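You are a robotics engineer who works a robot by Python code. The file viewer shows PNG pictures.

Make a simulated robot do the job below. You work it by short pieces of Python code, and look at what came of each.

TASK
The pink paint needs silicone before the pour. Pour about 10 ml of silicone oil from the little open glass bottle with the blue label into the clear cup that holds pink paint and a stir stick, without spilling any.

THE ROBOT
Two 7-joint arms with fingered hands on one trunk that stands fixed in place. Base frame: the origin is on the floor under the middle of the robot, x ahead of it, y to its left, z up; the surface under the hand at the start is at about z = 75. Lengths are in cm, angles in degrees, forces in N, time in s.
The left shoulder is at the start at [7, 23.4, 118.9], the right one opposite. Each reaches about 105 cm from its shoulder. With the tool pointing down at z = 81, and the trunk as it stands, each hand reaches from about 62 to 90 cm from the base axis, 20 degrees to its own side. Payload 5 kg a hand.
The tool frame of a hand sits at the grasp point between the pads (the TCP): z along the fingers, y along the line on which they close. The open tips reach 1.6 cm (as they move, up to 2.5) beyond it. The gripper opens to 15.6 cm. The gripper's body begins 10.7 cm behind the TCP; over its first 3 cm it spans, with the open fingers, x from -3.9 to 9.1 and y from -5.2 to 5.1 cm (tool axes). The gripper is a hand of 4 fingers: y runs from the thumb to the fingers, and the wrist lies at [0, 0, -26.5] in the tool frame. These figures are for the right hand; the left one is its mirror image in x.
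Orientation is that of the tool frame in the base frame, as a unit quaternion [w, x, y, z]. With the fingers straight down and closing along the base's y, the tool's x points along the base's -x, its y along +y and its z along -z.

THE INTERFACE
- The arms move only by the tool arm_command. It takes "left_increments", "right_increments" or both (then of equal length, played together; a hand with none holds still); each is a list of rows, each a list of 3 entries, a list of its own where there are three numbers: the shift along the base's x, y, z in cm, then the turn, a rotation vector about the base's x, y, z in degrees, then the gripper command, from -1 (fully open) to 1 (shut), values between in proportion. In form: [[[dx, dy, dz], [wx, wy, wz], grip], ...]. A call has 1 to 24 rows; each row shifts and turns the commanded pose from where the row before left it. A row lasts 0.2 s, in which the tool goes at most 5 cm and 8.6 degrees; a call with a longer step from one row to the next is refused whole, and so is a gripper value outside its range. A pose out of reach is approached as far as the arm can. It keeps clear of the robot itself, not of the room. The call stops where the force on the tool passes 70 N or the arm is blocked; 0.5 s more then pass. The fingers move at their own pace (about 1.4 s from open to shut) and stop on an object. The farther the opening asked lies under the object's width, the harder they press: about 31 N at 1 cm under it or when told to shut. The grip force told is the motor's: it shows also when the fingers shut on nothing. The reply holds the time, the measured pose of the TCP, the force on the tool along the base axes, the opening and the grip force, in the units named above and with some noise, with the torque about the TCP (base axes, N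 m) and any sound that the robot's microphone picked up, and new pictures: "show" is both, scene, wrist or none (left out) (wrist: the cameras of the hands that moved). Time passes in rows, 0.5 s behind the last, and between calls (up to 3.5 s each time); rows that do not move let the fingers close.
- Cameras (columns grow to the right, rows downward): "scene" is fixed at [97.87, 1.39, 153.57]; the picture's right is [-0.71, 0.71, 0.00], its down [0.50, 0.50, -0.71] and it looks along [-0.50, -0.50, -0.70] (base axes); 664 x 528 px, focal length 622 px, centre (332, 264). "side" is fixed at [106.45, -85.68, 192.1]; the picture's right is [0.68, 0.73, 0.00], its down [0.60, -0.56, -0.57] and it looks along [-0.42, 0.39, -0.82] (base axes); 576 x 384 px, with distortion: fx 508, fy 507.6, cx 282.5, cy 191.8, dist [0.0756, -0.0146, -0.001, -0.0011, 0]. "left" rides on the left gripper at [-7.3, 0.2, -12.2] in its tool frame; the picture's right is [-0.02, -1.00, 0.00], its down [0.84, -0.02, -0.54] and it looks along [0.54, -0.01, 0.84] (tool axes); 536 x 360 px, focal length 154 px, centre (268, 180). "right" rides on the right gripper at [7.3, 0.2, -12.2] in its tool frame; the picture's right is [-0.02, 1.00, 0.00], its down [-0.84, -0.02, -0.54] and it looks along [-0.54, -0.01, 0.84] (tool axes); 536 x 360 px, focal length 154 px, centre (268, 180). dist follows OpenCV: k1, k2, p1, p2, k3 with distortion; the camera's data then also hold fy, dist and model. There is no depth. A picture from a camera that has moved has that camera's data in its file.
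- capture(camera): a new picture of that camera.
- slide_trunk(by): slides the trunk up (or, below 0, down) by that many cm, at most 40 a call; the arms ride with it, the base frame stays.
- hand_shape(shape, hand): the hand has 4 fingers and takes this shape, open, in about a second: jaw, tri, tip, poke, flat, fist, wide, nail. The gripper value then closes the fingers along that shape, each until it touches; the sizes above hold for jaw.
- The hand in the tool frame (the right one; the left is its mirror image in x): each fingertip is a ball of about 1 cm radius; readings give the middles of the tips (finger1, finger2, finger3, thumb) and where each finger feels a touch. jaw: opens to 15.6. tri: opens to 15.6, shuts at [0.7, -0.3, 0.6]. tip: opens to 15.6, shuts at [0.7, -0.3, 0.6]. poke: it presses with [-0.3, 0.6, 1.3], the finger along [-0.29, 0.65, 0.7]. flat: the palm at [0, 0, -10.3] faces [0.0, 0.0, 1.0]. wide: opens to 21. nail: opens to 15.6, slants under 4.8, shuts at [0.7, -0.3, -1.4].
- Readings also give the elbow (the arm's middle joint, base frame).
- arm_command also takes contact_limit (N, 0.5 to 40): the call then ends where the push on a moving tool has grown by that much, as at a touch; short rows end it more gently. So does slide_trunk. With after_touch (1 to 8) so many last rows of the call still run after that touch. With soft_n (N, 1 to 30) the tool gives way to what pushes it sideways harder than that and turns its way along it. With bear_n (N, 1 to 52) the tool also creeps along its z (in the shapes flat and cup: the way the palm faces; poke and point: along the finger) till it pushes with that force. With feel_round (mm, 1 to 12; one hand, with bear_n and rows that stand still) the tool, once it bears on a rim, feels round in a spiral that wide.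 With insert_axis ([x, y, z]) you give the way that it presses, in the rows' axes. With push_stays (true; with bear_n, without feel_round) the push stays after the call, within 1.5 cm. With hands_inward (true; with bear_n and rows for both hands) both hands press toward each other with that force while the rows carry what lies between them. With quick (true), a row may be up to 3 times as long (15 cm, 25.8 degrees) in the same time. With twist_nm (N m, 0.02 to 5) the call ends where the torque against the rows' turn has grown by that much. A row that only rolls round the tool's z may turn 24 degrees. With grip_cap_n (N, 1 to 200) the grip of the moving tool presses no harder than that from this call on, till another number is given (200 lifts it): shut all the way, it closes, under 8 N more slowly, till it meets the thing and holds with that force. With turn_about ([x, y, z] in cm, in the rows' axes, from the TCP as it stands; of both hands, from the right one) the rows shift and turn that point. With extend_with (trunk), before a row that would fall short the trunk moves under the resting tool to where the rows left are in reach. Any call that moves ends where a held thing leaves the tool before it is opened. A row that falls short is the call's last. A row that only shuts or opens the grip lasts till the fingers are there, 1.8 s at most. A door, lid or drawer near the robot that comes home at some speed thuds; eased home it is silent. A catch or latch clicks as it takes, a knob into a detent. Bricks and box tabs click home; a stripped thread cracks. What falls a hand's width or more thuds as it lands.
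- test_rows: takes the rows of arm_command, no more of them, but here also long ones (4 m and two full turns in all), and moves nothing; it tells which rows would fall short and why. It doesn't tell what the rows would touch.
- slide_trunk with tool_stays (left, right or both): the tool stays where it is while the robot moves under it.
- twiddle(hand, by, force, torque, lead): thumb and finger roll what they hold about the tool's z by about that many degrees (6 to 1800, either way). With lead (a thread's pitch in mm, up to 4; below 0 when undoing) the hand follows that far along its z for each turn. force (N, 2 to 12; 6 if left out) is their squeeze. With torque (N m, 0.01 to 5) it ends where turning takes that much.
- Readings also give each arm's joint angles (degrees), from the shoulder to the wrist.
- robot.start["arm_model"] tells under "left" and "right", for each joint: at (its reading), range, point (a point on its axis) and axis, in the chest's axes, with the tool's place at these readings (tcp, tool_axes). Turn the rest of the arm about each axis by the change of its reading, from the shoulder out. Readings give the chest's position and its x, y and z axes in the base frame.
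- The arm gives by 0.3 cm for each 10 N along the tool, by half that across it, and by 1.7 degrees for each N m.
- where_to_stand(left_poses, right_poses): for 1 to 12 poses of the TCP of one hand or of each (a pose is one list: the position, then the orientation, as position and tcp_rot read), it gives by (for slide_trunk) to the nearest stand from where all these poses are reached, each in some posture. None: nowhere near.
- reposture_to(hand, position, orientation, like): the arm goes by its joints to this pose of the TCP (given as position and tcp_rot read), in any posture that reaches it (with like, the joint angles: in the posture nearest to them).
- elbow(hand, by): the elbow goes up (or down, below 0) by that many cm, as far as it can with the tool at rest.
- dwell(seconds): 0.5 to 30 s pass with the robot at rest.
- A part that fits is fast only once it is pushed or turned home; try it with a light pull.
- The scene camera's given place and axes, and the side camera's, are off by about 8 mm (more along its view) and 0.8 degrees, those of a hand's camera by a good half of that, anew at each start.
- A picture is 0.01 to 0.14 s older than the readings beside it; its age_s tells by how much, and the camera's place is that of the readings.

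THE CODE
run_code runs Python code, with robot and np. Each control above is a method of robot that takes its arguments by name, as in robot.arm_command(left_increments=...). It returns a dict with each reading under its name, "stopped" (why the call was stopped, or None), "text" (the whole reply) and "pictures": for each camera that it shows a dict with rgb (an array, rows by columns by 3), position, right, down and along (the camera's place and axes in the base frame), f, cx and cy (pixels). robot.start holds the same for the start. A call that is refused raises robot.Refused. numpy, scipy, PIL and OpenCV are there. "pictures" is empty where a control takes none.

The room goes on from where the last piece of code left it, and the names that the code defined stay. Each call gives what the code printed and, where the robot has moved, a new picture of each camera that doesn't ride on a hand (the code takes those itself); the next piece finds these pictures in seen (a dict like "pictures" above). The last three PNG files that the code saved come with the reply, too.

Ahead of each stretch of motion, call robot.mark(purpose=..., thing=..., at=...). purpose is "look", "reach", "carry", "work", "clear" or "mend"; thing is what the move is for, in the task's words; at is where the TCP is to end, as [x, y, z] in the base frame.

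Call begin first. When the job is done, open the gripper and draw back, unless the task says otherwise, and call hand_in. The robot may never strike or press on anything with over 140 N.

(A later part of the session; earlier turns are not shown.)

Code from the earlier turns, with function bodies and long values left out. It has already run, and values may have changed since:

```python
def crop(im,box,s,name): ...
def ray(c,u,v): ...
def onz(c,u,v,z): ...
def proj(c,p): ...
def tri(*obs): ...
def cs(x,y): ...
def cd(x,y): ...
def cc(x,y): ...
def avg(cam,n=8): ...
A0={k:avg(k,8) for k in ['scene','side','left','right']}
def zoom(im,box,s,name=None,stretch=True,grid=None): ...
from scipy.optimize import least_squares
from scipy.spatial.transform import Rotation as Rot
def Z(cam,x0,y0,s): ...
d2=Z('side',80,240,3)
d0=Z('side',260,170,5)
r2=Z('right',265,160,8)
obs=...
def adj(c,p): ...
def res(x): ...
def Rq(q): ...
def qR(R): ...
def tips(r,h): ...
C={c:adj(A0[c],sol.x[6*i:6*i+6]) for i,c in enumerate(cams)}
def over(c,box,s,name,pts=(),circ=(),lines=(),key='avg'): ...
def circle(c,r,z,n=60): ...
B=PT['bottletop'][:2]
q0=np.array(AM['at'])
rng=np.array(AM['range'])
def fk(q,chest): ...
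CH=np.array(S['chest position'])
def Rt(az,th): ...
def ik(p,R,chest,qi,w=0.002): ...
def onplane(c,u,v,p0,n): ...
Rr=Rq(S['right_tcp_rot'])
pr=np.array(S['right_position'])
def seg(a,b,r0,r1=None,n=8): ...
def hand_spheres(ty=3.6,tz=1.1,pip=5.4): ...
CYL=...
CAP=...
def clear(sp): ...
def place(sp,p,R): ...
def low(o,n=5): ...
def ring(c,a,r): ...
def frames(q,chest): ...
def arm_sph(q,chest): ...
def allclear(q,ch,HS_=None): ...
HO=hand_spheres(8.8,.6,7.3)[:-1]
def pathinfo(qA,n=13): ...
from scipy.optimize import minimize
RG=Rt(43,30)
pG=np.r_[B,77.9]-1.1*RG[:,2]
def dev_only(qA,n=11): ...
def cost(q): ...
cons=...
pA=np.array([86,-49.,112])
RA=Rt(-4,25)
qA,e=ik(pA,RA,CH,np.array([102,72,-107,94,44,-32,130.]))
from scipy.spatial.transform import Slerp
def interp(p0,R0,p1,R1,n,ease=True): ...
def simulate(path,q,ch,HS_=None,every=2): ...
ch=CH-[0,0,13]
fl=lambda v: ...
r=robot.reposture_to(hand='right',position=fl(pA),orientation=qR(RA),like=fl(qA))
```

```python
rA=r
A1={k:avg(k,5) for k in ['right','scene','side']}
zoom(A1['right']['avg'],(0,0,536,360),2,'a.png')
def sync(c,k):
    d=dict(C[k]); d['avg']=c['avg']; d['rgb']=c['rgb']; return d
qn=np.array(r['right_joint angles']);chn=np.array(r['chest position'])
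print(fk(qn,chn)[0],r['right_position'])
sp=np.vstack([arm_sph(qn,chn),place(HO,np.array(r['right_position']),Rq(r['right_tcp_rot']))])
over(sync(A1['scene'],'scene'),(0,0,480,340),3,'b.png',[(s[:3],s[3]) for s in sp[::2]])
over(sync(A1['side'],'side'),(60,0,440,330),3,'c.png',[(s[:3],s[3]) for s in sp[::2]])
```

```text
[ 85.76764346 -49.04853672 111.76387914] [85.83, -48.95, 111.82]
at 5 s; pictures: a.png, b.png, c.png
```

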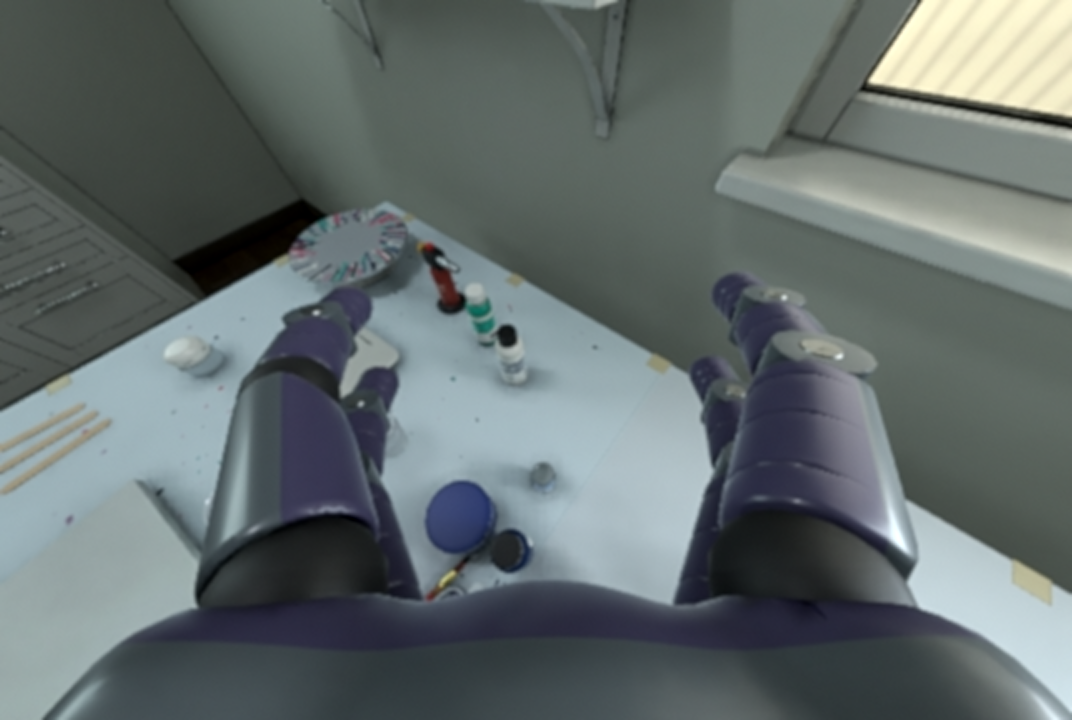

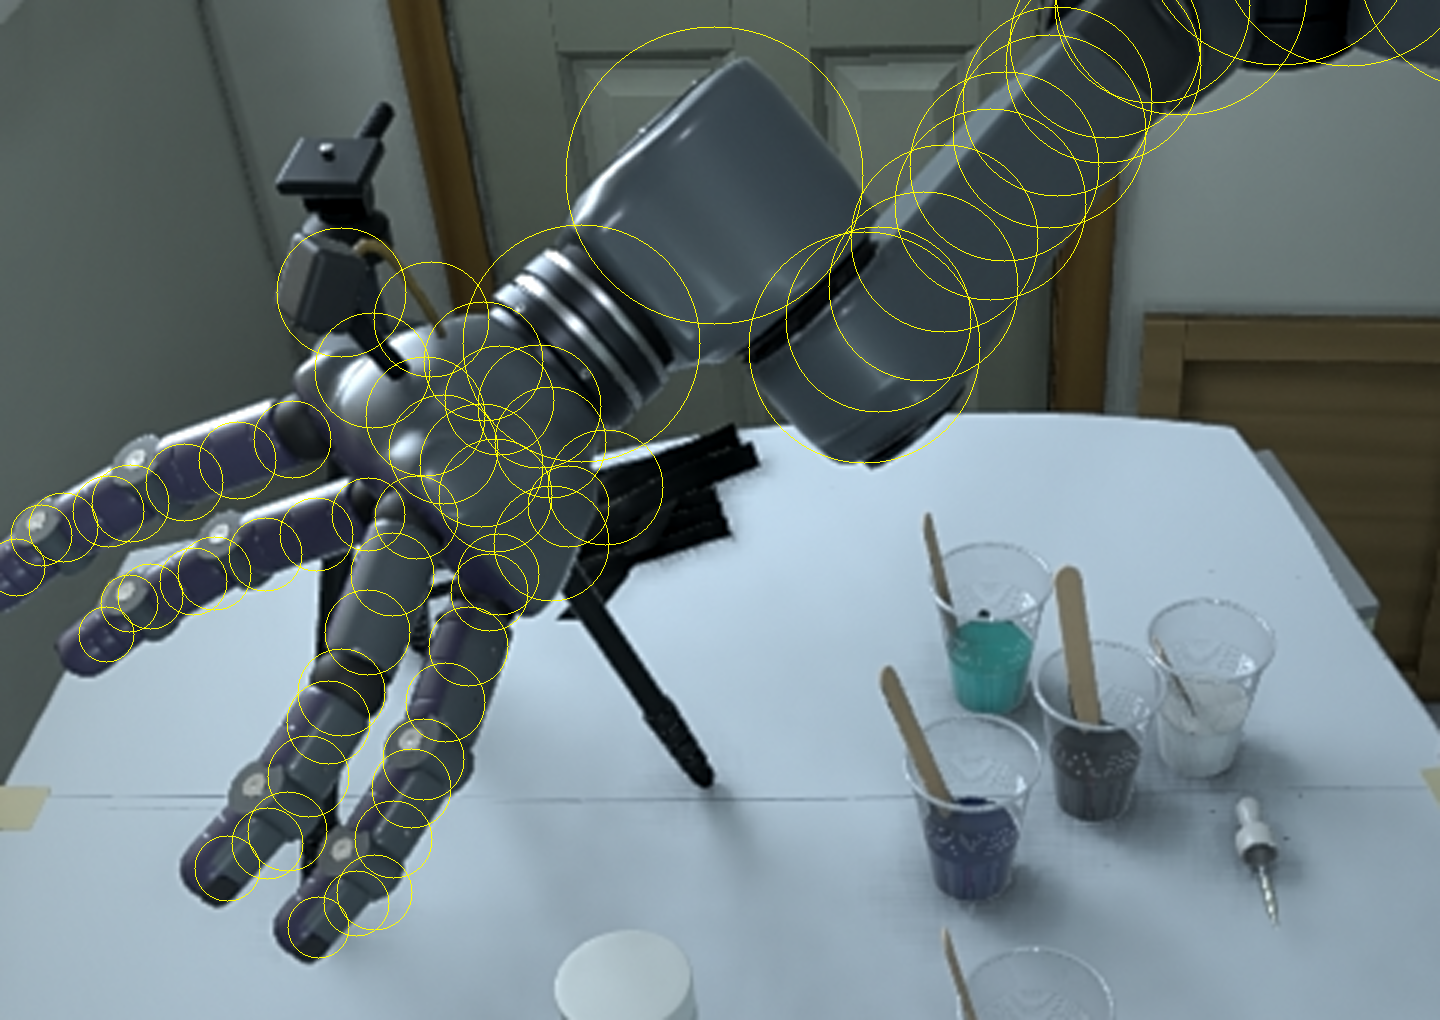

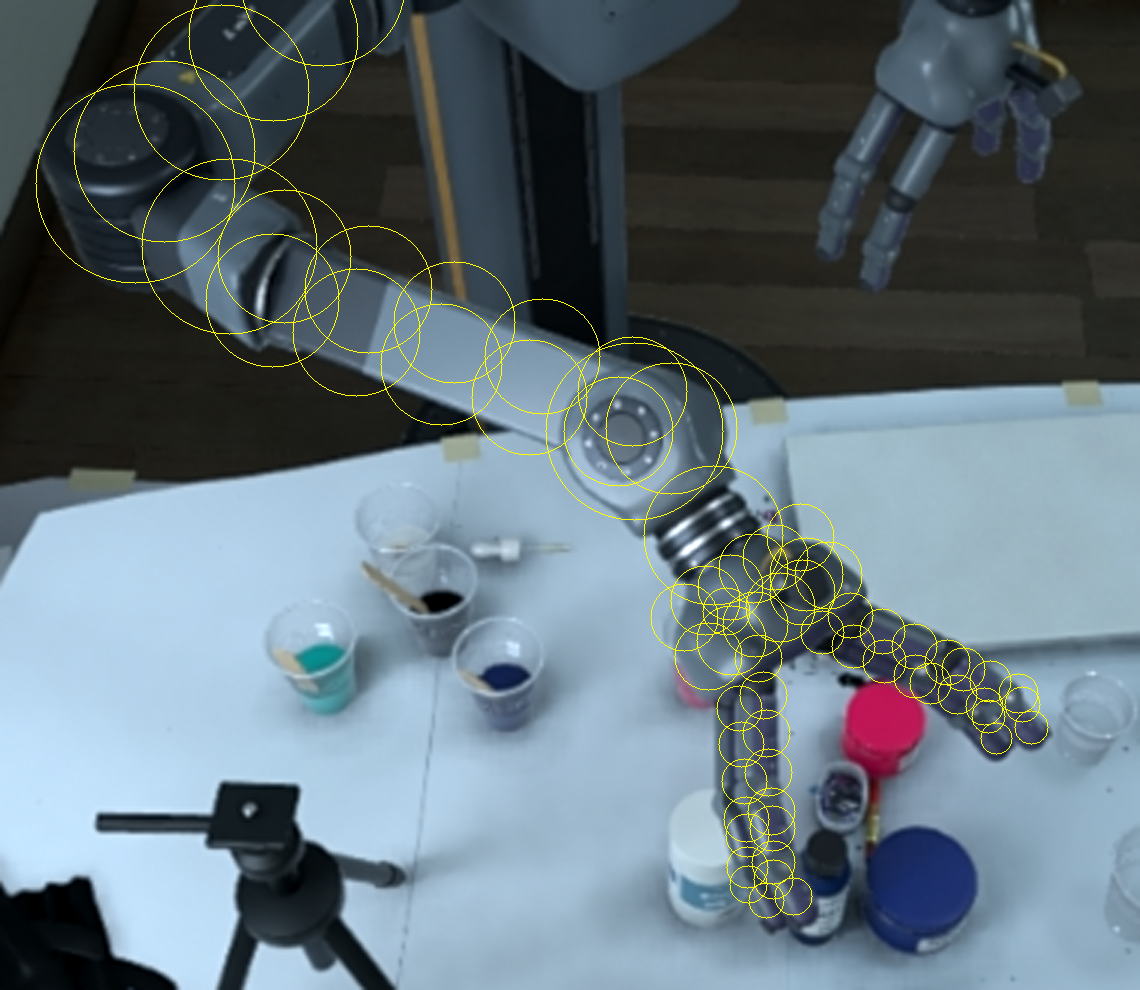

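```python
def pose(r,h='right'): return np.array(r[h+'_position'],float),Rq(np.array(r[h+'_tcp_rot'])/np.linalg.norm(r[h+'_tcp_rot']))
def rows(p0,R0,path,g):
    out=[]
    gs=g if hasattr(g,'__len__') else [g]*len(path)
    for (p,R),gg in zip(path,gs):
        out.append([fl(p-p0),fl(np.degrees(Rot.from_matrix(R@R0.T).as_rotvec())),float(gg)]);p0,R0=p,R
    return out
def brief(r):
    print('stopped',r['stopped']); print('\n'.join(l for l in r['text'].split('\n') if not l.startswith('left') and not l.startswith('chest axes') and not l.startswith('trunk travel')))
def state(r): return np.array(r['right_joint angles'],float),np.array(r['chest position'],float)
G=lambda w:1-2*w/15.6
r=robot.slide_trunk(by=-14); brief(r)
p,R=pose(r)
path=interp(p,R,pG+[0,0,13.5],RG,10)
rw=rows(p,R,path,G(5.2))
t=robot.test_rows(right_increments=rw);print(t['text'])
q,ch=state(r); simulate(path,q,ch)
if 'fall short' not in t['text']:
    r=robot.arm_command(right_increments=rw); brief(r)
```

```text
stopped None
t: 7.3
right_position: [85.89, -48.95, 97.84]
right_tcp_rot: [0.02, 0.842, -0.031, 0.538]
right_ft_force: [0.1, 0.7, -0.3]
right_ft_torque: [0.01, 0.02, 0.01]
right_width: 15.57
right_grip_force: 0.0
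right_shape: jaw
right_fingertips: [[2.19, 8.69, 0.62], [-2.18, 8.7, 0.57], [-2.16, -8.68, 0.69], [2.17, -8.79, 0.6]]
right_joint angles: [90.6, 74.0, -92.0, 96.7, 44.5, -35.0, 141.9]
right_elbow: [19.85, -56.26, 105.27]
chest position: [0.02, -0.03, 105.22]
every row is in reach
right fingertips at the last pose, as now bent (base frame): [[93.7, -55.0, 93.5], [92.1, -56.5, 89.7], [80.2, -43.8, 89.7], [81.7, -42.3, 93.5]]
0 [ 91.  75. -92.  96.  49. -33. 137.] 0.0 [ 20. -56. 105.] {'darkcap': 7.1, 'dark': 9.5, 'white': 9.7, 'blackstick': 10.1}
2 [ 93.  75. -93.  93.  70. -28. 113.] 0.0 [ 19. -56. 106.] {'darkcap': 5.9, 'dark': 8.3, 'white': 8.8, 'blackstick': 10.6}
4 [ 90.  73. -86.  84. 102. -32.  76.] 0.0 [ 21. -56. 105.] {'darkcap': 4.4, 'dark': 6.8, 'white': 7.9, 'hub': 9.5}
6 [ 86.  67. -77.  70. 121. -45.  48.] 0.0 [ 24. -54. 105.] {'darkcap': 3.2, 'dark': 5.4, 'hub': 5.7, 'white': 7.3}
8 [ 85.  60. -73.  55. 128. -59.  34.] 0.0 [ 27. -52. 104.] {'darkcap': 2.7, 'hub': 3.9, 'dark': 4.5, 'leg2': 5.7}
9 [ 85.  57. -72.  49. 128. -63.  29.] 0.0 [ 29. -51. 104.] {'darkcap': 2.7, 'hub': 3.6, 'dark': 4.3, 'leg2': 5.2}
stopped None
t: 9.8
right_position: [86.47, -49.81, 91.85]
right_tcp_rot: [-0.182, 0.806, 0.317, 0.466]
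right_ft_force: [-0.2, 0.0, 0.5]
right_ft_torque: [-0.01, 0.0, 0.0]
right_width: 5.18
right_grip_force: 0.0
right_shape: jaw
right_fingertips: [[2.18, 3.39, 0.56], [-2.17, 3.42, 0.61], [-2.21, -3.29, 0.56], [2.16, -3.5, 0.68]]
right_joint angles: [86.4, 56.9, -74.0, 48.6, 130.0, -63.1, 28.7]
right_elbow: [28.78, -51.69, 104.76]
right joints allow a turn about the tool's z of: [150.0, -200.0]
chest position: [0.06, -0.05, 105.21]
at 10 s; pictures: scene, side
```

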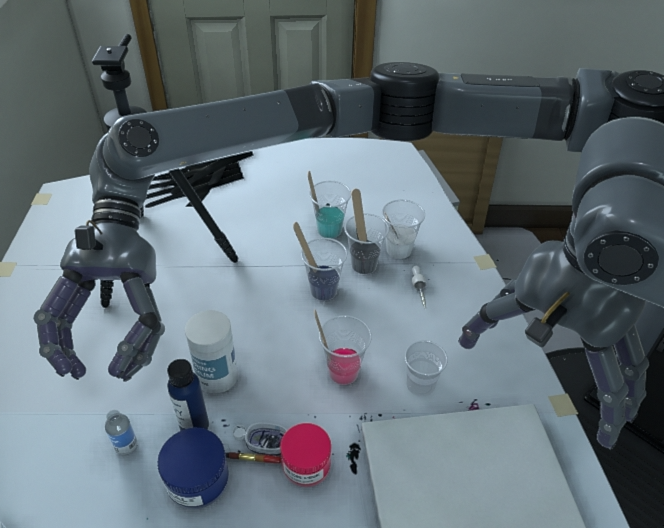

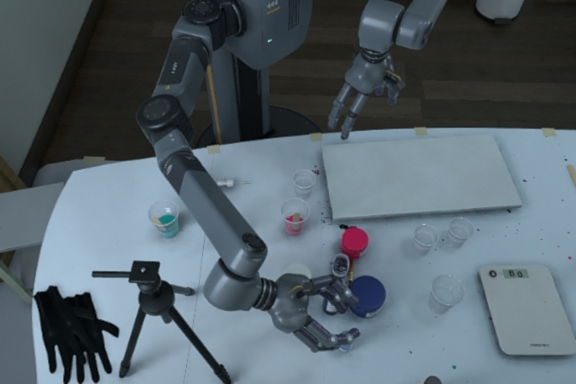

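```python
rB=r
A2={k:avg(k,6) for k in ['right','scene','side','left']}
zoom(A2['right']['avg'],(0,0,536,360),2,'a.png')
zoom(A2['scene']['avg'],(20,220,250,470),5,'b.png')
zoom(A2['side']['avg'],(240,240,400,380),8,'c.png')
```

```text
at 10 s; pictures: a.png, b.png, c.png
```

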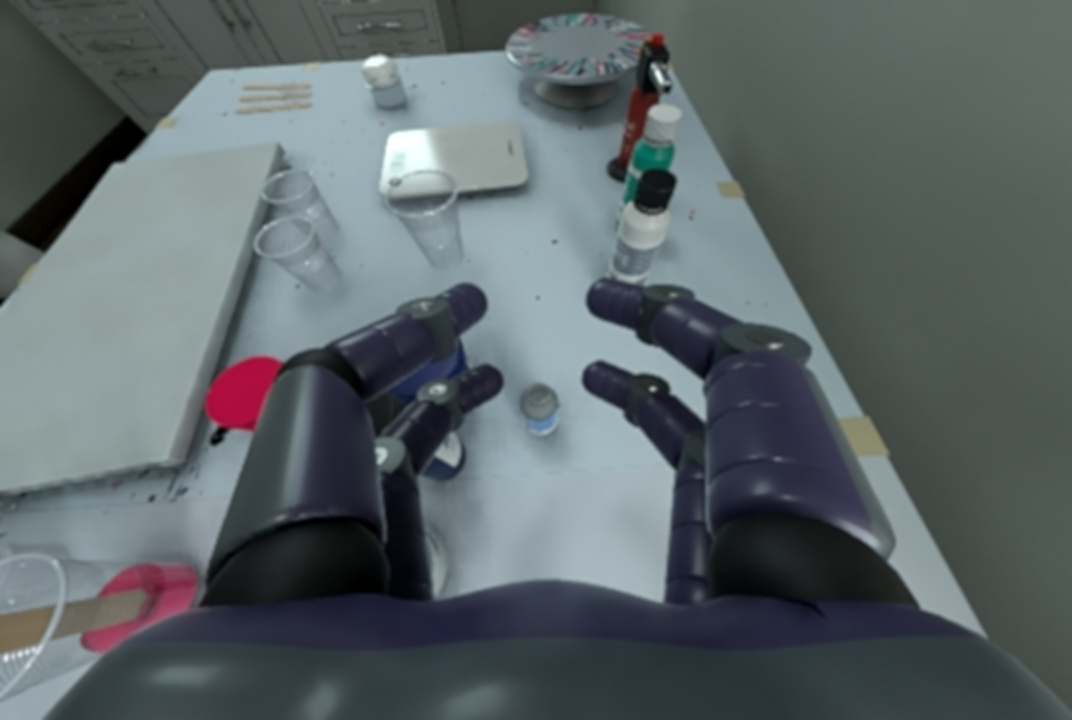

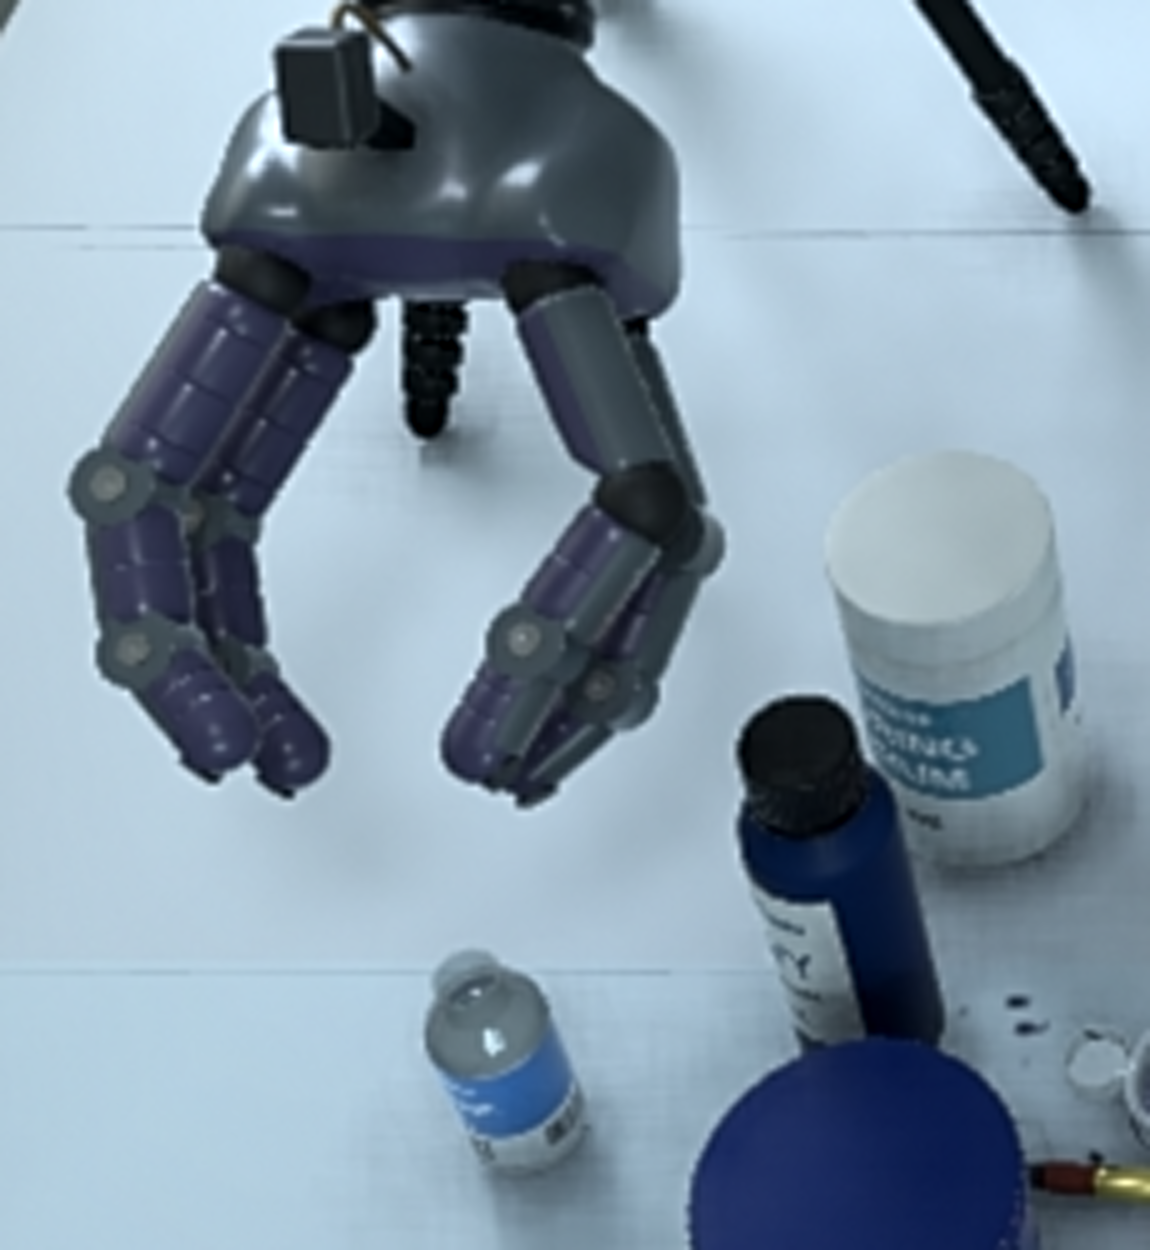

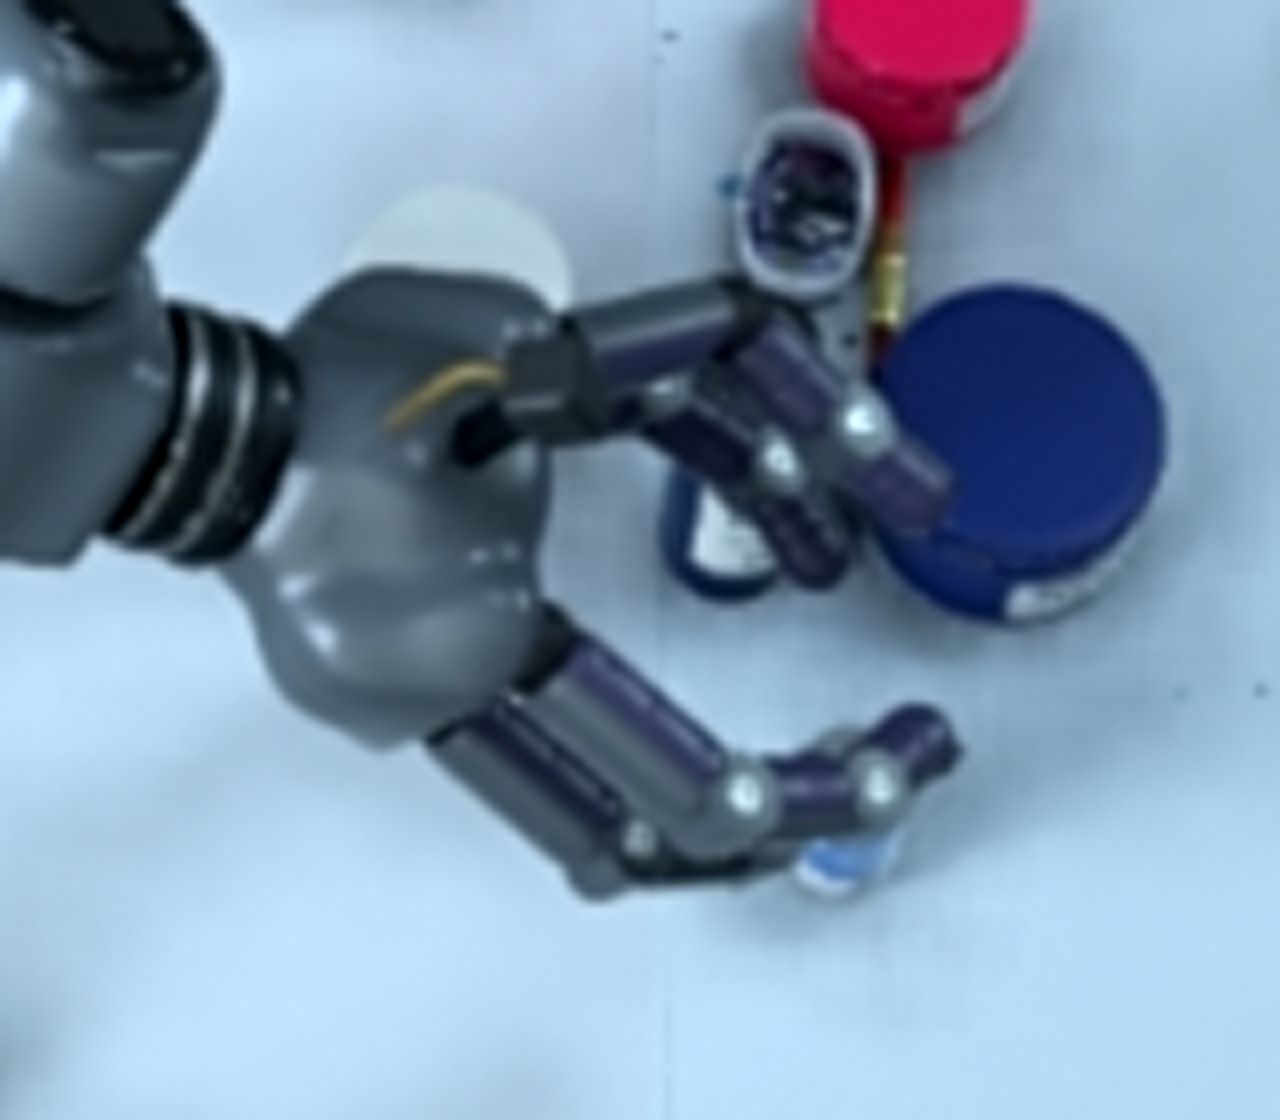

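```python
s3=Z('scene',20,220,5);d3=Z('side',240,240,8)
pB,RB=pose(rB)
J=dict(f1pip=(s3(106,484),d3(746,793)),f1dip=(s3(130,649),d3(881,786)),f1tip=(s3(220,735),d3(920,742)),f2pip=(s3(188,520),d3(640,836)),thdip=(s3(521,637),d3(864,417)),f3dip=(s3(597,685),d3(780,459)),thpip=(s3(642,500),d3(750,310)),thtip=(s3(480,742),d3(915,497)),f3tip=(s3(520,765),d3(815,555)))
for n,o in J.items():
    p,e=tri(*[(C[c],u,v) for c,u,v in o]); print(n,((p-pB)@RB).round(2),e)
zoom(A2['right']['avg'],(170,100,370,260),7,'a.png')
zoom(A1['right']['avg'],(190,150,350,305),8,'b.png')
zoom(A2['right']['avg'],(0,60,160,260),6,'c.png')
```

```text
f1pip [ 2.81  6.31 -5.11] [0.02, 0.02]
f1dip [ 2.75  5.14 -1.19] [0.01, 0.01]
f1tip [1.67 3.23 0.69] [0.07, 0.07]
f2pip [-1.71  6.23 -5.06] [0.07, 0.07]
thdip [ 2.86 -4.12 -1.83] [0.03, 0.03]
f3dip [-1.63 -4.63 -1.27] [0.03, 0.03]
thpip [ 2.39 -6.34 -5.17] [0.13, 0.13]
thtip [ 1.72 -3.05  0.57] [0.0, 0.0]
f3tip [-2.56 -2.72  0.63] [0.13, 0.13]
at 10 s; pictures: a.png, b.png, c.png
```

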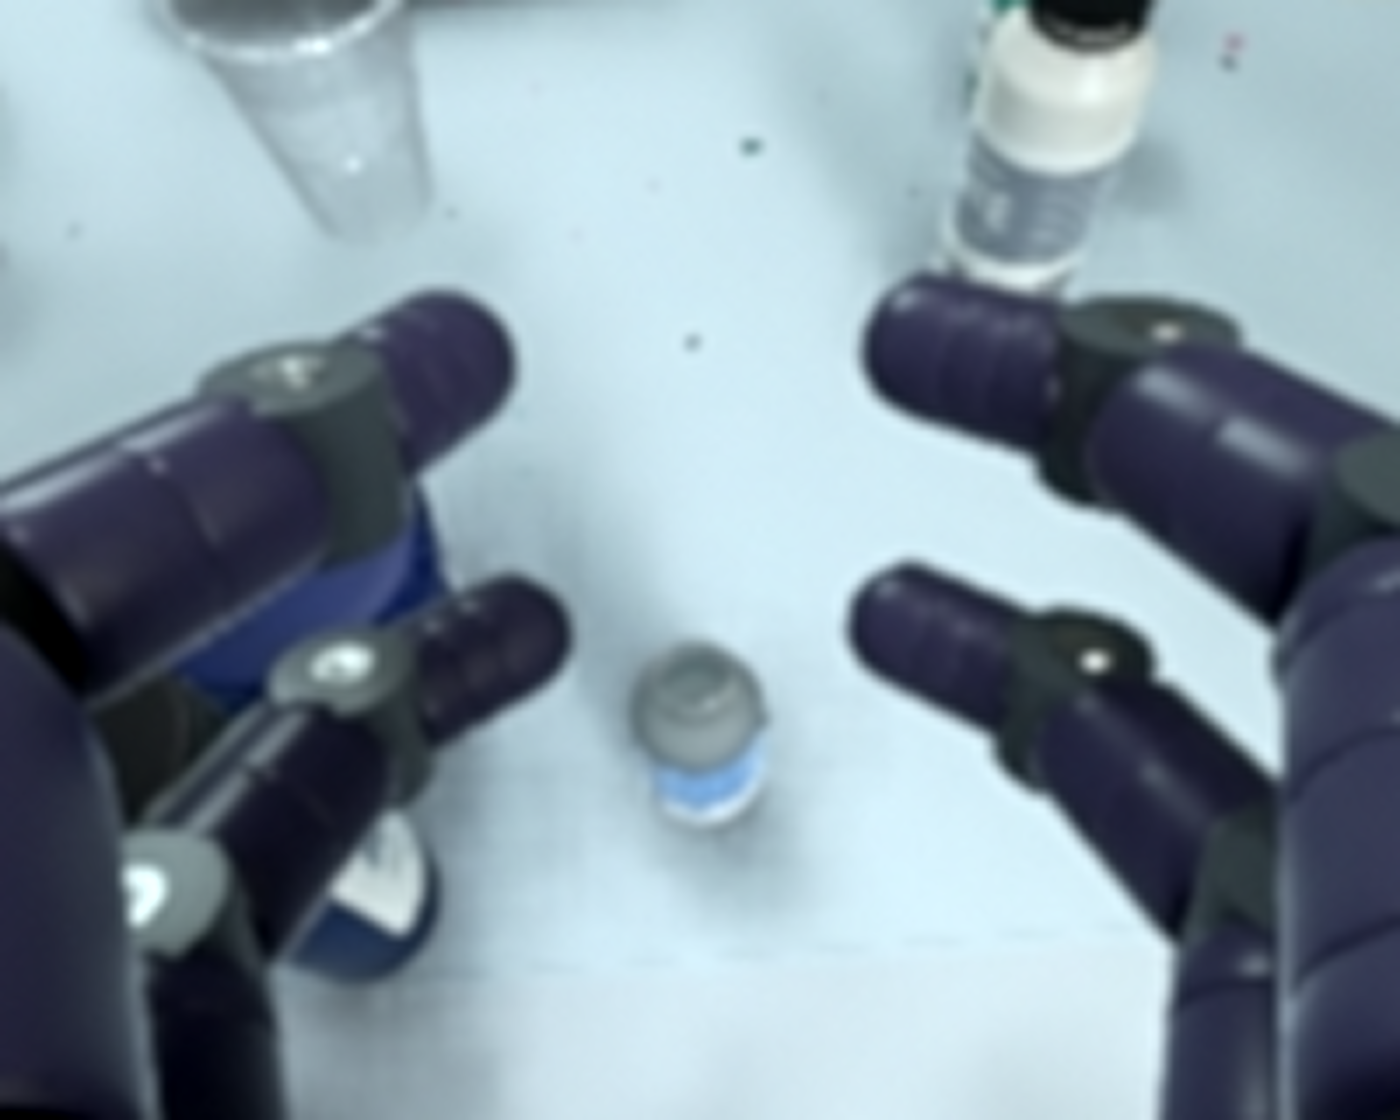

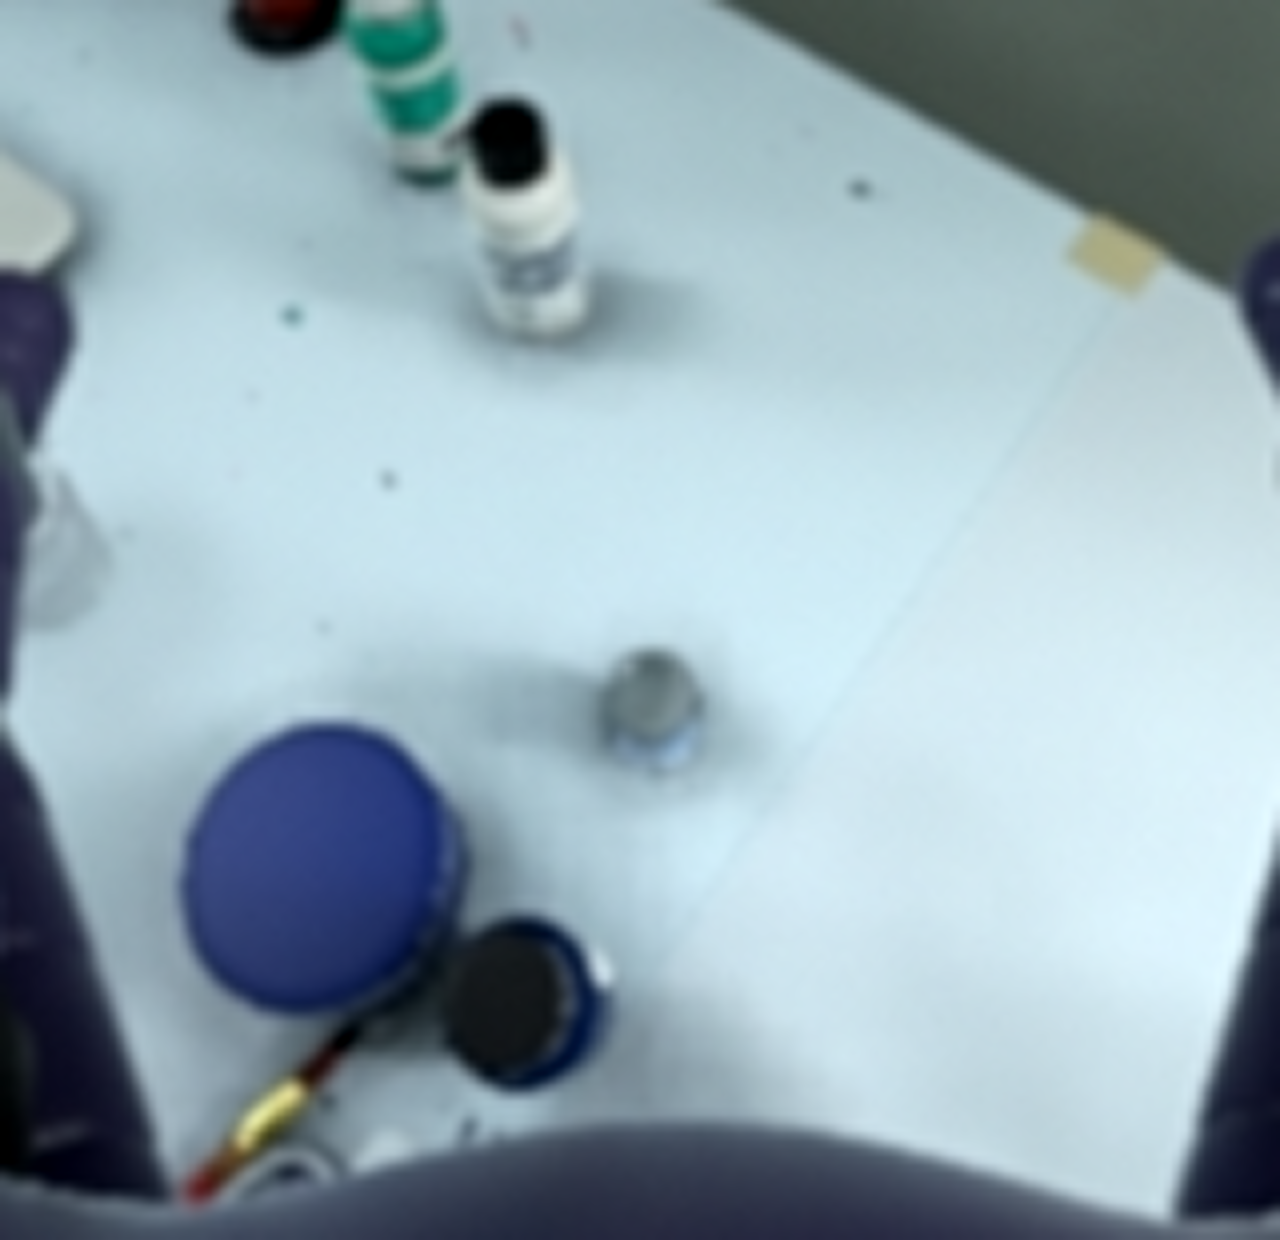

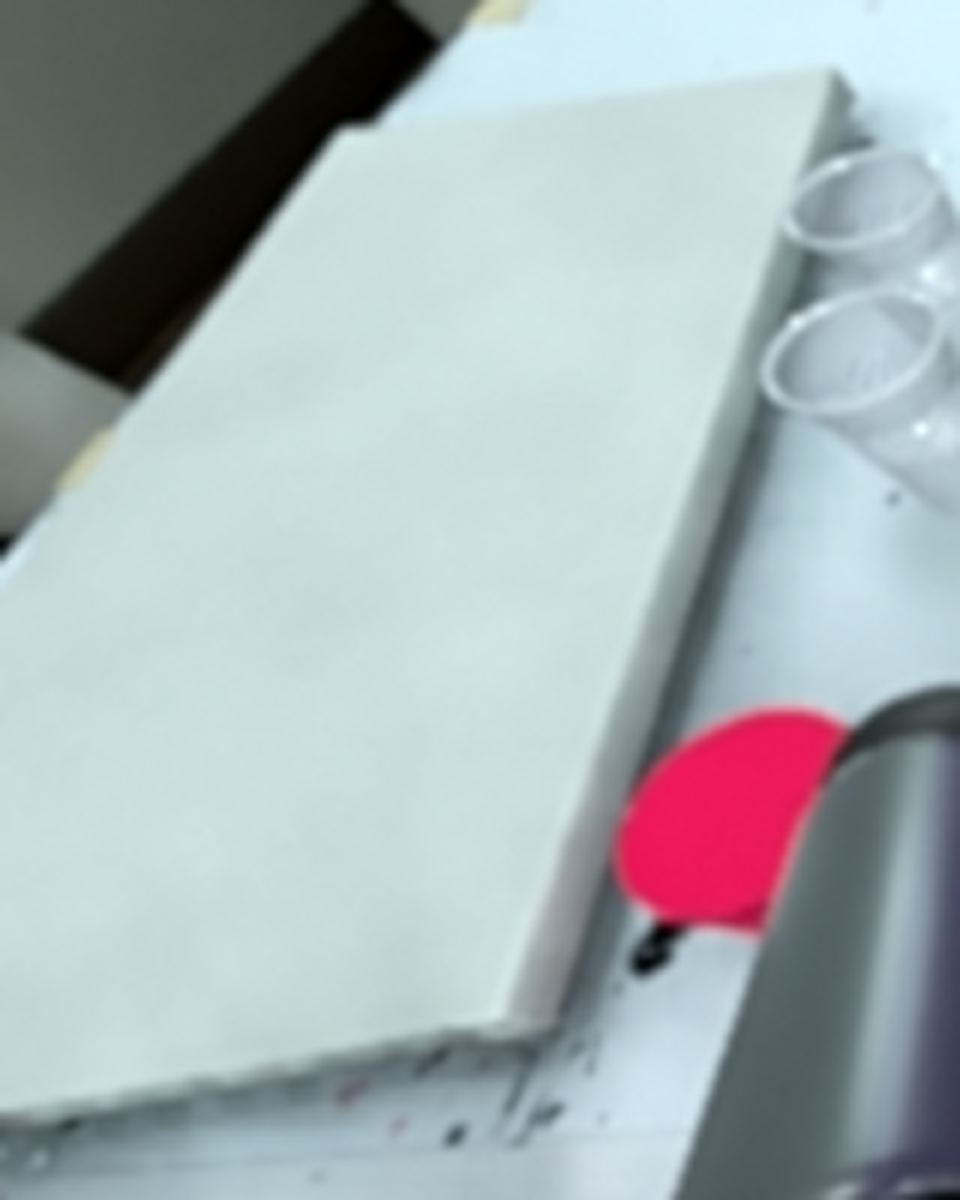

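```python
rb=Z('rB',170,100,7); ra=Z('rA',190,150,8); rc=Z('rB',0,60,6); rB0=Z('rB',0,0,2); rA0=Z('rA',0,0,2)
obs['T spot7']+=[rb(751,146),ra(292,316)]
obs['T spot8']=[d0(753,911),r2(364,531),rb(692,343),ra(389,480)]
obs['T spot9']=[d3(1260,689),ra(323,626)]
obs['bottletop']+=[rb(697,678),ra(653,683)]
obs['darktop']+=[ra(503,1008)]
obs['bluetop']+=[ra(314,868)]
obs['T spot2']+=[rc(455,1135)]
obs['canv2']+=[rc(503,1017)]
obs['canv3']+=[]
obs['T spot10']=[ra(860,188),rB0(757,306)][:1]+[]
del obs['T spot10']
obs['farcap']=[ra(507,125),d2(1059,428),rB0(657,181)]
obs['F f1dip']=[s3(130,649),d3(881,786),rb(1166,331)]
obs['F f1pip']=[s3(106,484),d3(746,793),rB0(767,344)]
obs['F thdip']=[s3(521,637),d3(864,417),rb(293,372)]
obs['F f3dip']=[s3(597,685),d3(780,459),rb(343,663)]
obs['F f3pip']=[d3(662,398),rb(135,895)]
obs['F f1tip']=[s3(220,733),d3(920,742),rb(932,348)]
obs['F thtip']=[s3(481,741),d3(915,497),rb(443,361)]
obs['F f2tip']=[s3(292,752),rb(907,619)]
obs['F f3tip']=[d3(815,555),rb(512,634)]
views={'scene':(A0['scene'],None),'side':(A0['side'],None),'left':(A0['left'],None),'right':(A0['right'],Rr),'rA':(A1['right'],pose(rA)[1]),'rB':(A2['right'],RB)}
def handeye(c,R,p): return adj(c,np.r_[R@p[:3],R@p[3:]])
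def mkC(x):
    Cn={c:adj(A0[c],x[6*i:6*i+6]) for i,c in enumerate(['scene','side','left'])}
    for j,k in enumerate(['right','rA','rB']):
        Cn[k]=adj(handeye(views[k][0],views[k][1],x[18:24]),x[25+6*j:31+6*j])
    return Cn
names=list(obs)
X0=np.array([tri(*[(views[c][0],u,v) for c,u,v in obs[n]])[0] for n in names])
NP=43
def res(x):
    Cn=mkC(x); X=dict(zip(names,x[NP:].reshape(-1,3))); r=[]
    for i in range(4):
        s=1 if i<2 else .55
        r+=list(x[6*i:6*i+3]/(.6*s))+list(x[6*i+3:6*i+6]/(.5*s))
    for j in range(3): r+=list(x[25+6*j:28+6*j]/.06)+list(x[28+6*j:31+6*j]/.15)
    r.append((x[24]-75)/.5)
    for n,p in X.items():
        for c,u,v in obs[n]: r+=list((proj(Cn[c],p)-[u,v])/(.8 if n[0]=='F' else .4))
        if n[0]=='T': r.append((p[2]-x[24])/.05)
    t={n:(X['F '+n]-pB)@RB for n in ['f1tip','thtip','f2tip','f3tip']}
    r+=[(t['f1tip'][0]-2.18)/.1,(t['thtip'][0]-2.16)/.1,(t['f2tip'][0]+2.17)/.1,(t['f3tip'][0]+2.21)/.1,(t['f2tip'][1]+t['f3tip'][1]-.13)/.15]
    return np.array(r)
sol=least_squares(res,np.r_[np.zeros(24),74.6,np.zeros(18),X0.ravel()],loss='soft_l1')
print(sol.x[:24].reshape(4,6).round(2),sol.x[24],sol.x[25:NP].reshape(3,6).round(2))
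C=mkC(sol.x);PT=dict(zip(names,sol.x[NP:].reshape(-1,3)));HE=sol.x[18:24];TZ=sol.x[24]
for n in names: print(n,(PT[n] if n[0]!='F' else (PT[n]-pB)@RB).round(2),[round(float(np.linalg.norm(proj(C[c],PT[n])-[u,v])),1) for c,u,v in obs[n]])
```

```text
[[ 0.95  0.63  1.15  0.71  0.51  0.02]
 [-0.74  0.35 -0.29  0.28 -0.    0.44]
 [-0.18 -0.02  1.01 -0.11  0.04  0.22]
 [ 0.07 -0.02 -0.23  0.14 -0.06  0.6 ]] 74.77305312716457 [[ 0.01  0.01 -0.01  0.01 -0.03 -0.04]
 [ 0.03  0.01  0.    0.1  -0.35 -0.01]
 [-0.02 -0.03  0.03 -0.16  0.08  0.04]]
T tapeA1 [ 37.63 -11.2   74.79] [0.1, 0.3, 0.2, 0.4]
T tapeA2 [39.6  -8.32 74.77] [0.2, 0.2, 0.4, 0.3]
T tapeB2 [ 22.56 -34.23  74.77] [0.4, 0.3, 0.8]
T tapeB1 [ 20.6  -37.14  74.77] [0.1, 0.1, 0.7]
canv1 [ 42.47 -11.56  77.58] [0.7, 0.3, 0.7, 0.2]
canv2 [ 62.17 -26.96  77.23] [0.1, 0.9, 0.7, 0.4]
canv3 [72.88 29.24 76.73] [0.2, 0.2, 0.1]
T spot1 [ 45.28 -16.84  74.78] [0.2, 0.1, 0.5, 0.2]
T spot2 [ 58.13 -26.96  74.76] [0.1, 0.3, 0.2, 0.2]
T spot3 [ 65.16 -33.41  74.76] [0.1, 0.1, 0.3]
T spot4 [ 75.02 -42.35  74.77] [0.2, 0.3]
T spot5 [ 75.35 -41.41  74.78] [0.2, 0.3]
T spot7 [106.72 -33.82  74.77] [0.1, 0.1, 0.1, 0.2]
droptip [ 38.   -34.88  75.95] [0.2, 1.6, 0.3, 0.3]
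whitetop [ 71.05 -48.82  86.85] [0.1, 0.2, 0.3]
darktop [ 78.51 -44.44  88.79] [0.2, 0.4, 0.4, 0.0]
bluetop [ 83.06 -37.6   80.74] [0.3, 0.4, 0.3, 0.6]
pinkjar [ 71.29 -28.7   80.31] [0.2, 0.7, 0.5]
pinkrim [ 56.72 -35.83  84.06] [0.2, 0.2, 0.2]
smallrim [ 49.77 -26.06  81.61] [0.1, 0.2, 0.6, 0.5]
bluerim [ 46.64 -50.26  83.71] [0.6, 0.3, 0.6]
blackrim [ 36.88 -49.68  83.77] [0.8, 0.4, 0.6]
greenrim [ 34.8  -60.74  83.93] [0.2, 0.6, 0.1]
pinkstick [ 59.79 -38.9   89.73] [0.2, 0.3]
bluestick [ 48.87 -54.7   89.28] [0.1, 0.6, 0.2]
greenstick [ 36.96 -64.17  88.28] [0.4, 0.1, 0.3]
blackstick [ 35.25 -54.54  88.78] [1.2, 0.3, 0.6]
bottletop [ 87.18 -48.83  82.3 ] [0.1, 0.6, 0.6, 0.5, 0.2]
tripodscrew [ 62.4  -76.73 114.97] [0.4, 0.6]
tripodhandle [ 56.08 -82.94 112.86] [0.4, 0.6]
foot1 [ 53.05 -66.81  75.4 ] [0.3, 0.3, 0.5, 1.4]
foot2 [ 75.67 -73.41  75.67] [0.2, 0.8]
foot3 [ 58.48 -89.62  75.3 ] [0.1, 0.1]
T spot8 [ 98.23 -38.44  74.78] [0.1, 0.3, 0.1, 0.2]
T spot9 [ 92.29 -35.98  74.77] [0.0, 0.0]
farcap [105.73 -45.29  88.39] [0.4, 0.1, 0.2]
F f1dip [ 2.98  5.07 -1.36] [0.2, 0.8, 0.3]
F f1pip [ 3.05  6.18 -5.25] [0.4, 0.5, 0.1]
F thdip [ 3.05 -4.2  -1.97] [0.1, 0.8, 0.2]
F f3dip [-1.3  -4.75 -1.39] [0.1, 0.4, 0.2]
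F f3pip [-0.46 -5.27 -5.82] [1.5, 0.2]
F f1tip [2.12 3.01 0.48] [0.2, 0.8, 0.3]
F thtip [ 2.14 -3.23  0.41] [0.2, 0.2, 0.1]
F f2tip [-2.18  3.01  0.49] [0.2, 0.1]
F f3tip [-2.2  -2.88  0.37] [0.3, 0.1]
at 10 s; pictures: none, as the robot has not moved
```

```python
B=PT['bottletop'][:2].copy();Cc=PT['pinkrim'][:2].copy()
def hand2(ty=3.2,dp=0.):
    s=[]
    for x,g,pip,dip,rp in [(2.2,1,(6.2,-5.25),(5.05,-1.36),1.1),(-2.2,1,(6.2,-5.25),(5.05,-1.36),1.1),(-2.2,-1,(6.2,-5.3),(4.8,-1.4),1.15),(2.2,-1,(6.35,-5.3),(4.25,-2.),1.1)]:
        a=[x,g*(pip[0]+dp),pip[1]];b=[x,g*(dip[0]+(ty-3.2)*.7),dip[1]]
        s+=seg([x,g*3.3,-10.7],a,1.15,rp,12)+seg(a,b,rp,1.05,10)+seg(b,[x,g*ty,.55],1.05,1.0,5)
    for x in (2.2,-2.2):
        for y in (-3.7,0,3.7): s+=seg([x,y,-12],[x,y*.95,-16],2,2,4)
    s+=seg([0,0,-17],[0,0,-21],4.2,4.0,3)+seg([-4.9,0,-11.5],[-4.9,0,-15],1.5,1.5,3)+seg([7.4,0,-12],[7.6,0,-14],2,2,2)
    return np.array(s)
HS=hand2()
CYL.update({'dark':(*PT['darktop'][:2],2.05,86.1),'darkcap':(*PT['darktop'][:2],1.55,88.9),'white':(*PT['whitetop'][:2],3.15,86.9),'bluejar':(*PT['bluetop'][:2],4.5,80.8),'pinkcup':(*Cc,3.85,84.2),'hub':(62.45,-76.65,4.0,115.5)})
for k,n in [('pinkstick','pinkstick'),('bluestick','bluestick'),('blackstick','blackstick'),('leg1','foot1'),('leg2','foot2')]: CAP[k]=(CAP[k][0],PT[n],CAP[k][2])
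q,ch=state(rB)
def grasp(az,th,dl,zc=78.2):
    R=Rt(az,th); return np.r_[B,zc]-.55*R[:,2]+dl*R[:,1],R
for dz in (0,3):
 for th in (18,22,26):
  for az,dl in ((41,.8),(43,.6),(45,.3),(45,.6),(47,0.3)):
    p,R=grasp(az,th,dl); qq=q.copy()
    for pp,RR in interp(pB,RB,p,R,4): qq,e=ik(pp,RR,ch-[0,0,dz],qq)
    o=allclear(qq,ch-[0,0,dz]); del o['table']
    print(dz,th,az,dl,qq.round(0),round(e,2),low(o,5))
```

```text
0 18 41 0.8 [ 68.  51. -63.  35. 146. -59.   5.] 0.0 {'bluestick': 0.3, 'dark': 0.5, 'darkcap': 1.0, 'blackstick': 1.2, 'leg2': 2.3}
0 18 43 0.6 [ 70.  47. -61.  29. 144. -63.   3.] 0.0 {'bluestick': 0.4, 'dark': 0.5, 'darkcap': 1.0, 'leg2': 1.7, 'blackstick': 2.0}
0 18 45 0.3 [ 72.  43. -58.  21. 140. -69.   1.] 0.0 {'dark': 0.5, 'bluestick': 0.6, 'darkcap': 1.0, 'leg2': 1.2, 'hub': 2.1}
0 18 45 0.6 [ 70.  40. -40.  18. 122. -72.   2.] 0.03 {'bluestick': 0.1, 'dark': 0.8, 'leg2': 0.9, 'darkcap': 1.3, 'hub': 2.1}
0 18 47 0.3 [ 67.  36. -11.  19.  95. -77.   3.] 0.35 {'bluestick': -0.3, 'dark': 0.5, 'leg2': 0.8, 'darkcap': 1.0, 'hub': 2.0}
0 22 41 0.8 [ 70.  52. -66.  38. 142. -57.   9.] 0.0 {'dark': 0.4, 'darkcap': 0.9, 'bluestick': 1.3, 'blackstick': 2.2, 'leg2': 2.4}
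0 22 43 0.6 [ 72.  49. -65.  33. 142. -62.   7.] 0.0 {'dark': 0.4, 'darkcap': 0.9, 'bluestick': 1.4, 'leg2': 1.9, 'blackstick': 2.7}
0 22 45 0.3 [ 73.  46. -63.  27. 140. -66.   5.] 0.0 {'dark': 0.4, 'darkcap': 0.9, 'leg2': 1.4, 'bluestick': 1.5, 'hub': 2.7}
0 22 45 0.6 [ 74.  43. -61.  22. 138. -68.   4.] 0.0 {'dark': 0.7, 'darkcap': 1.2, 'leg2': 1.2, 'bluestick': 1.6, 'hub': 2.6}
0 22 47 0.3 [ 70.  37. -23.  19. 102. -76.   5.] 0.13 {'dark': 0.5, 'bluestick': 0.7, 'leg2': 0.8, 'darkcap': 1.0, 'hub': 2.6}
0 26 41 0.8 [ 73.  52. -69.  40. 139. -57.  14.] 0.0 {'dark': 0.3, 'darkcap': 0.8, 'bluestick': 2.3, 'white': 2.5, 'leg2': 2.8}
0 26 43 0.6 [ 73.  50. -68.  35. 138. -61.  11.] 0.0 {'dark': 0.3, 'darkcap': 0.8, 'leg2': 2.3, 'bluestick': 2.3, 'white': 2.8}
0 26 45 0.3 [ 74.  47. -67.  30. 137. -65.   9.] 0.0 {'dark': 0.3, 'darkcap': 0.8, 'leg2': 1.9, 'bluestick': 2.5, 'white': 2.9}
0 26 45 0.6 [ 75.  45. -66.  27. 136. -66.   8.] 0.0 {'dark': 0.5, 'darkcap': 1.0, 'leg2': 1.7, 'bluestick': 2.5, 'white': 3.2}
0 26 47 0.3 [ 74.  39. -48.  18. 119. -73.   6.] 0.03 {'dark': 0.5, 'darkcap': 1.0, 'leg2': 1.3, 'bluestick': 2.4, 'white': 3.2}
3 18 41 0.8 [ 70.  54. -64.  40. 146. -57.   9.] 0.0 {'blackstick': -0.5, 'bluestick': -0.3, 'dark': 0.5, 'darkcap': 1.0, 'leg2': 2.3}
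3 18 43 0.6 [ 71.  51. -63.  36. 145. -61.   7.] 0.0 {'bluestick': -0.5, 'blackstick': -0.1, 'dark': 0.5, 'darkcap': 1.0, 'leg2': 1.6}
3 18 45 0.3 [ 72.  48. -62.  31. 143. -66.   5.] 0.0 {'bluestick': -0.5, 'blackstick': 0.5, 'dark': 0.5, 'darkcap': 1.0, 'leg2': 1.1}
3 18 45 0.6 [ 73.  47. -62.  27. 142. -67.   5.] 0.0 {'bluestick': -0.5, 'dark': 0.8, 'leg2': 0.9, 'blackstick': 1.1, 'darkcap': 1.3}
3 18 47 0.3 [ 74.  41. -48.  18. 129. -74.   3.] 0.02 {'bluestick': -0.7, 'leg2': 0.4, 'dark': 0.8, 'darkcap': 1.3, 'hub': 2.0}
3 22 41 0.8 [ 73.  54. -67.  42. 142. -57.  13.] 0.0 {'dark': 0.4, 'bluestick': 0.5, 'blackstick': 0.5, 'darkcap': 0.9, 'leg2': 2.4}
3 22 43 0.6 [ 73.  52. -66.  38. 141. -61.  11.] 0.0 {'bluestick': 0.4, 'dark': 0.4, 'blackstick': 0.7, 'darkcap': 0.9, 'leg2': 1.8}
3 22 45 0.3 [ 74.  50. -65.  34. 140. -64.   9.] 0.0 {'dark': 0.4, 'bluestick': 0.5, 'darkcap': 0.9, 'blackstick': 1.1, 'leg2': 1.4}
3 22 45 0.6 [ 75.  48. -65.  31. 140. -66.   8.] 0.0 {'bluestick': 0.4, 'dark': 0.7, 'leg2': 1.1, 'darkcap': 1.2, 'blackstick': 1.5}
3 22 47 0.3 [ 76.  44. -62.  23. 137. -71.   6.] 0.0 {'bluestick': 0.5, 'dark': 0.6, 'leg2': 0.7, 'darkcap': 1.1, 'hub': 2.6}
3 26 41 0.8 [ 75.  54. -70.  44. 138. -57.  17.] 0.0 {'dark': 0.4, 'darkcap': 0.9, 'bluestick': 1.3, 'blackstick': 1.3, 'white': 2.5}
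3 26 43 0.6 [ 76.  52. -69.  40. 138. -60.  15.] 0.0 {'dark': 0.3, 'darkcap': 0.8, 'bluestick': 1.3, 'blackstick': 1.5, 'leg2': 2.2}
3 26 45 0.3 [ 76.  50. -68.  36. 137. -64.  13.] 0.0 {'dark': 0.3, 'darkcap': 0.8, 'bluestick': 1.4, 'blackstick': 1.8, 'leg2': 1.8}
3 26 45 0.6 [ 77.  49. -68.  33. 137. -65.  12.] 0.0 {'dark': 0.5, 'darkcap': 1.0, 'bluestick': 1.3, 'leg2': 1.6, 'blackstick': 2.1}
3 26 47 0.3 [ 78.  45. -66.  27. 135. -69.   9.] 0.0 {'dark': 0.5, 'darkcap': 1.0, 'leg2': 1.3, 'bluestick': 1.4, 'blackstick': 3.1}
at 10 s; pictures: none, as the robot has not moved
```

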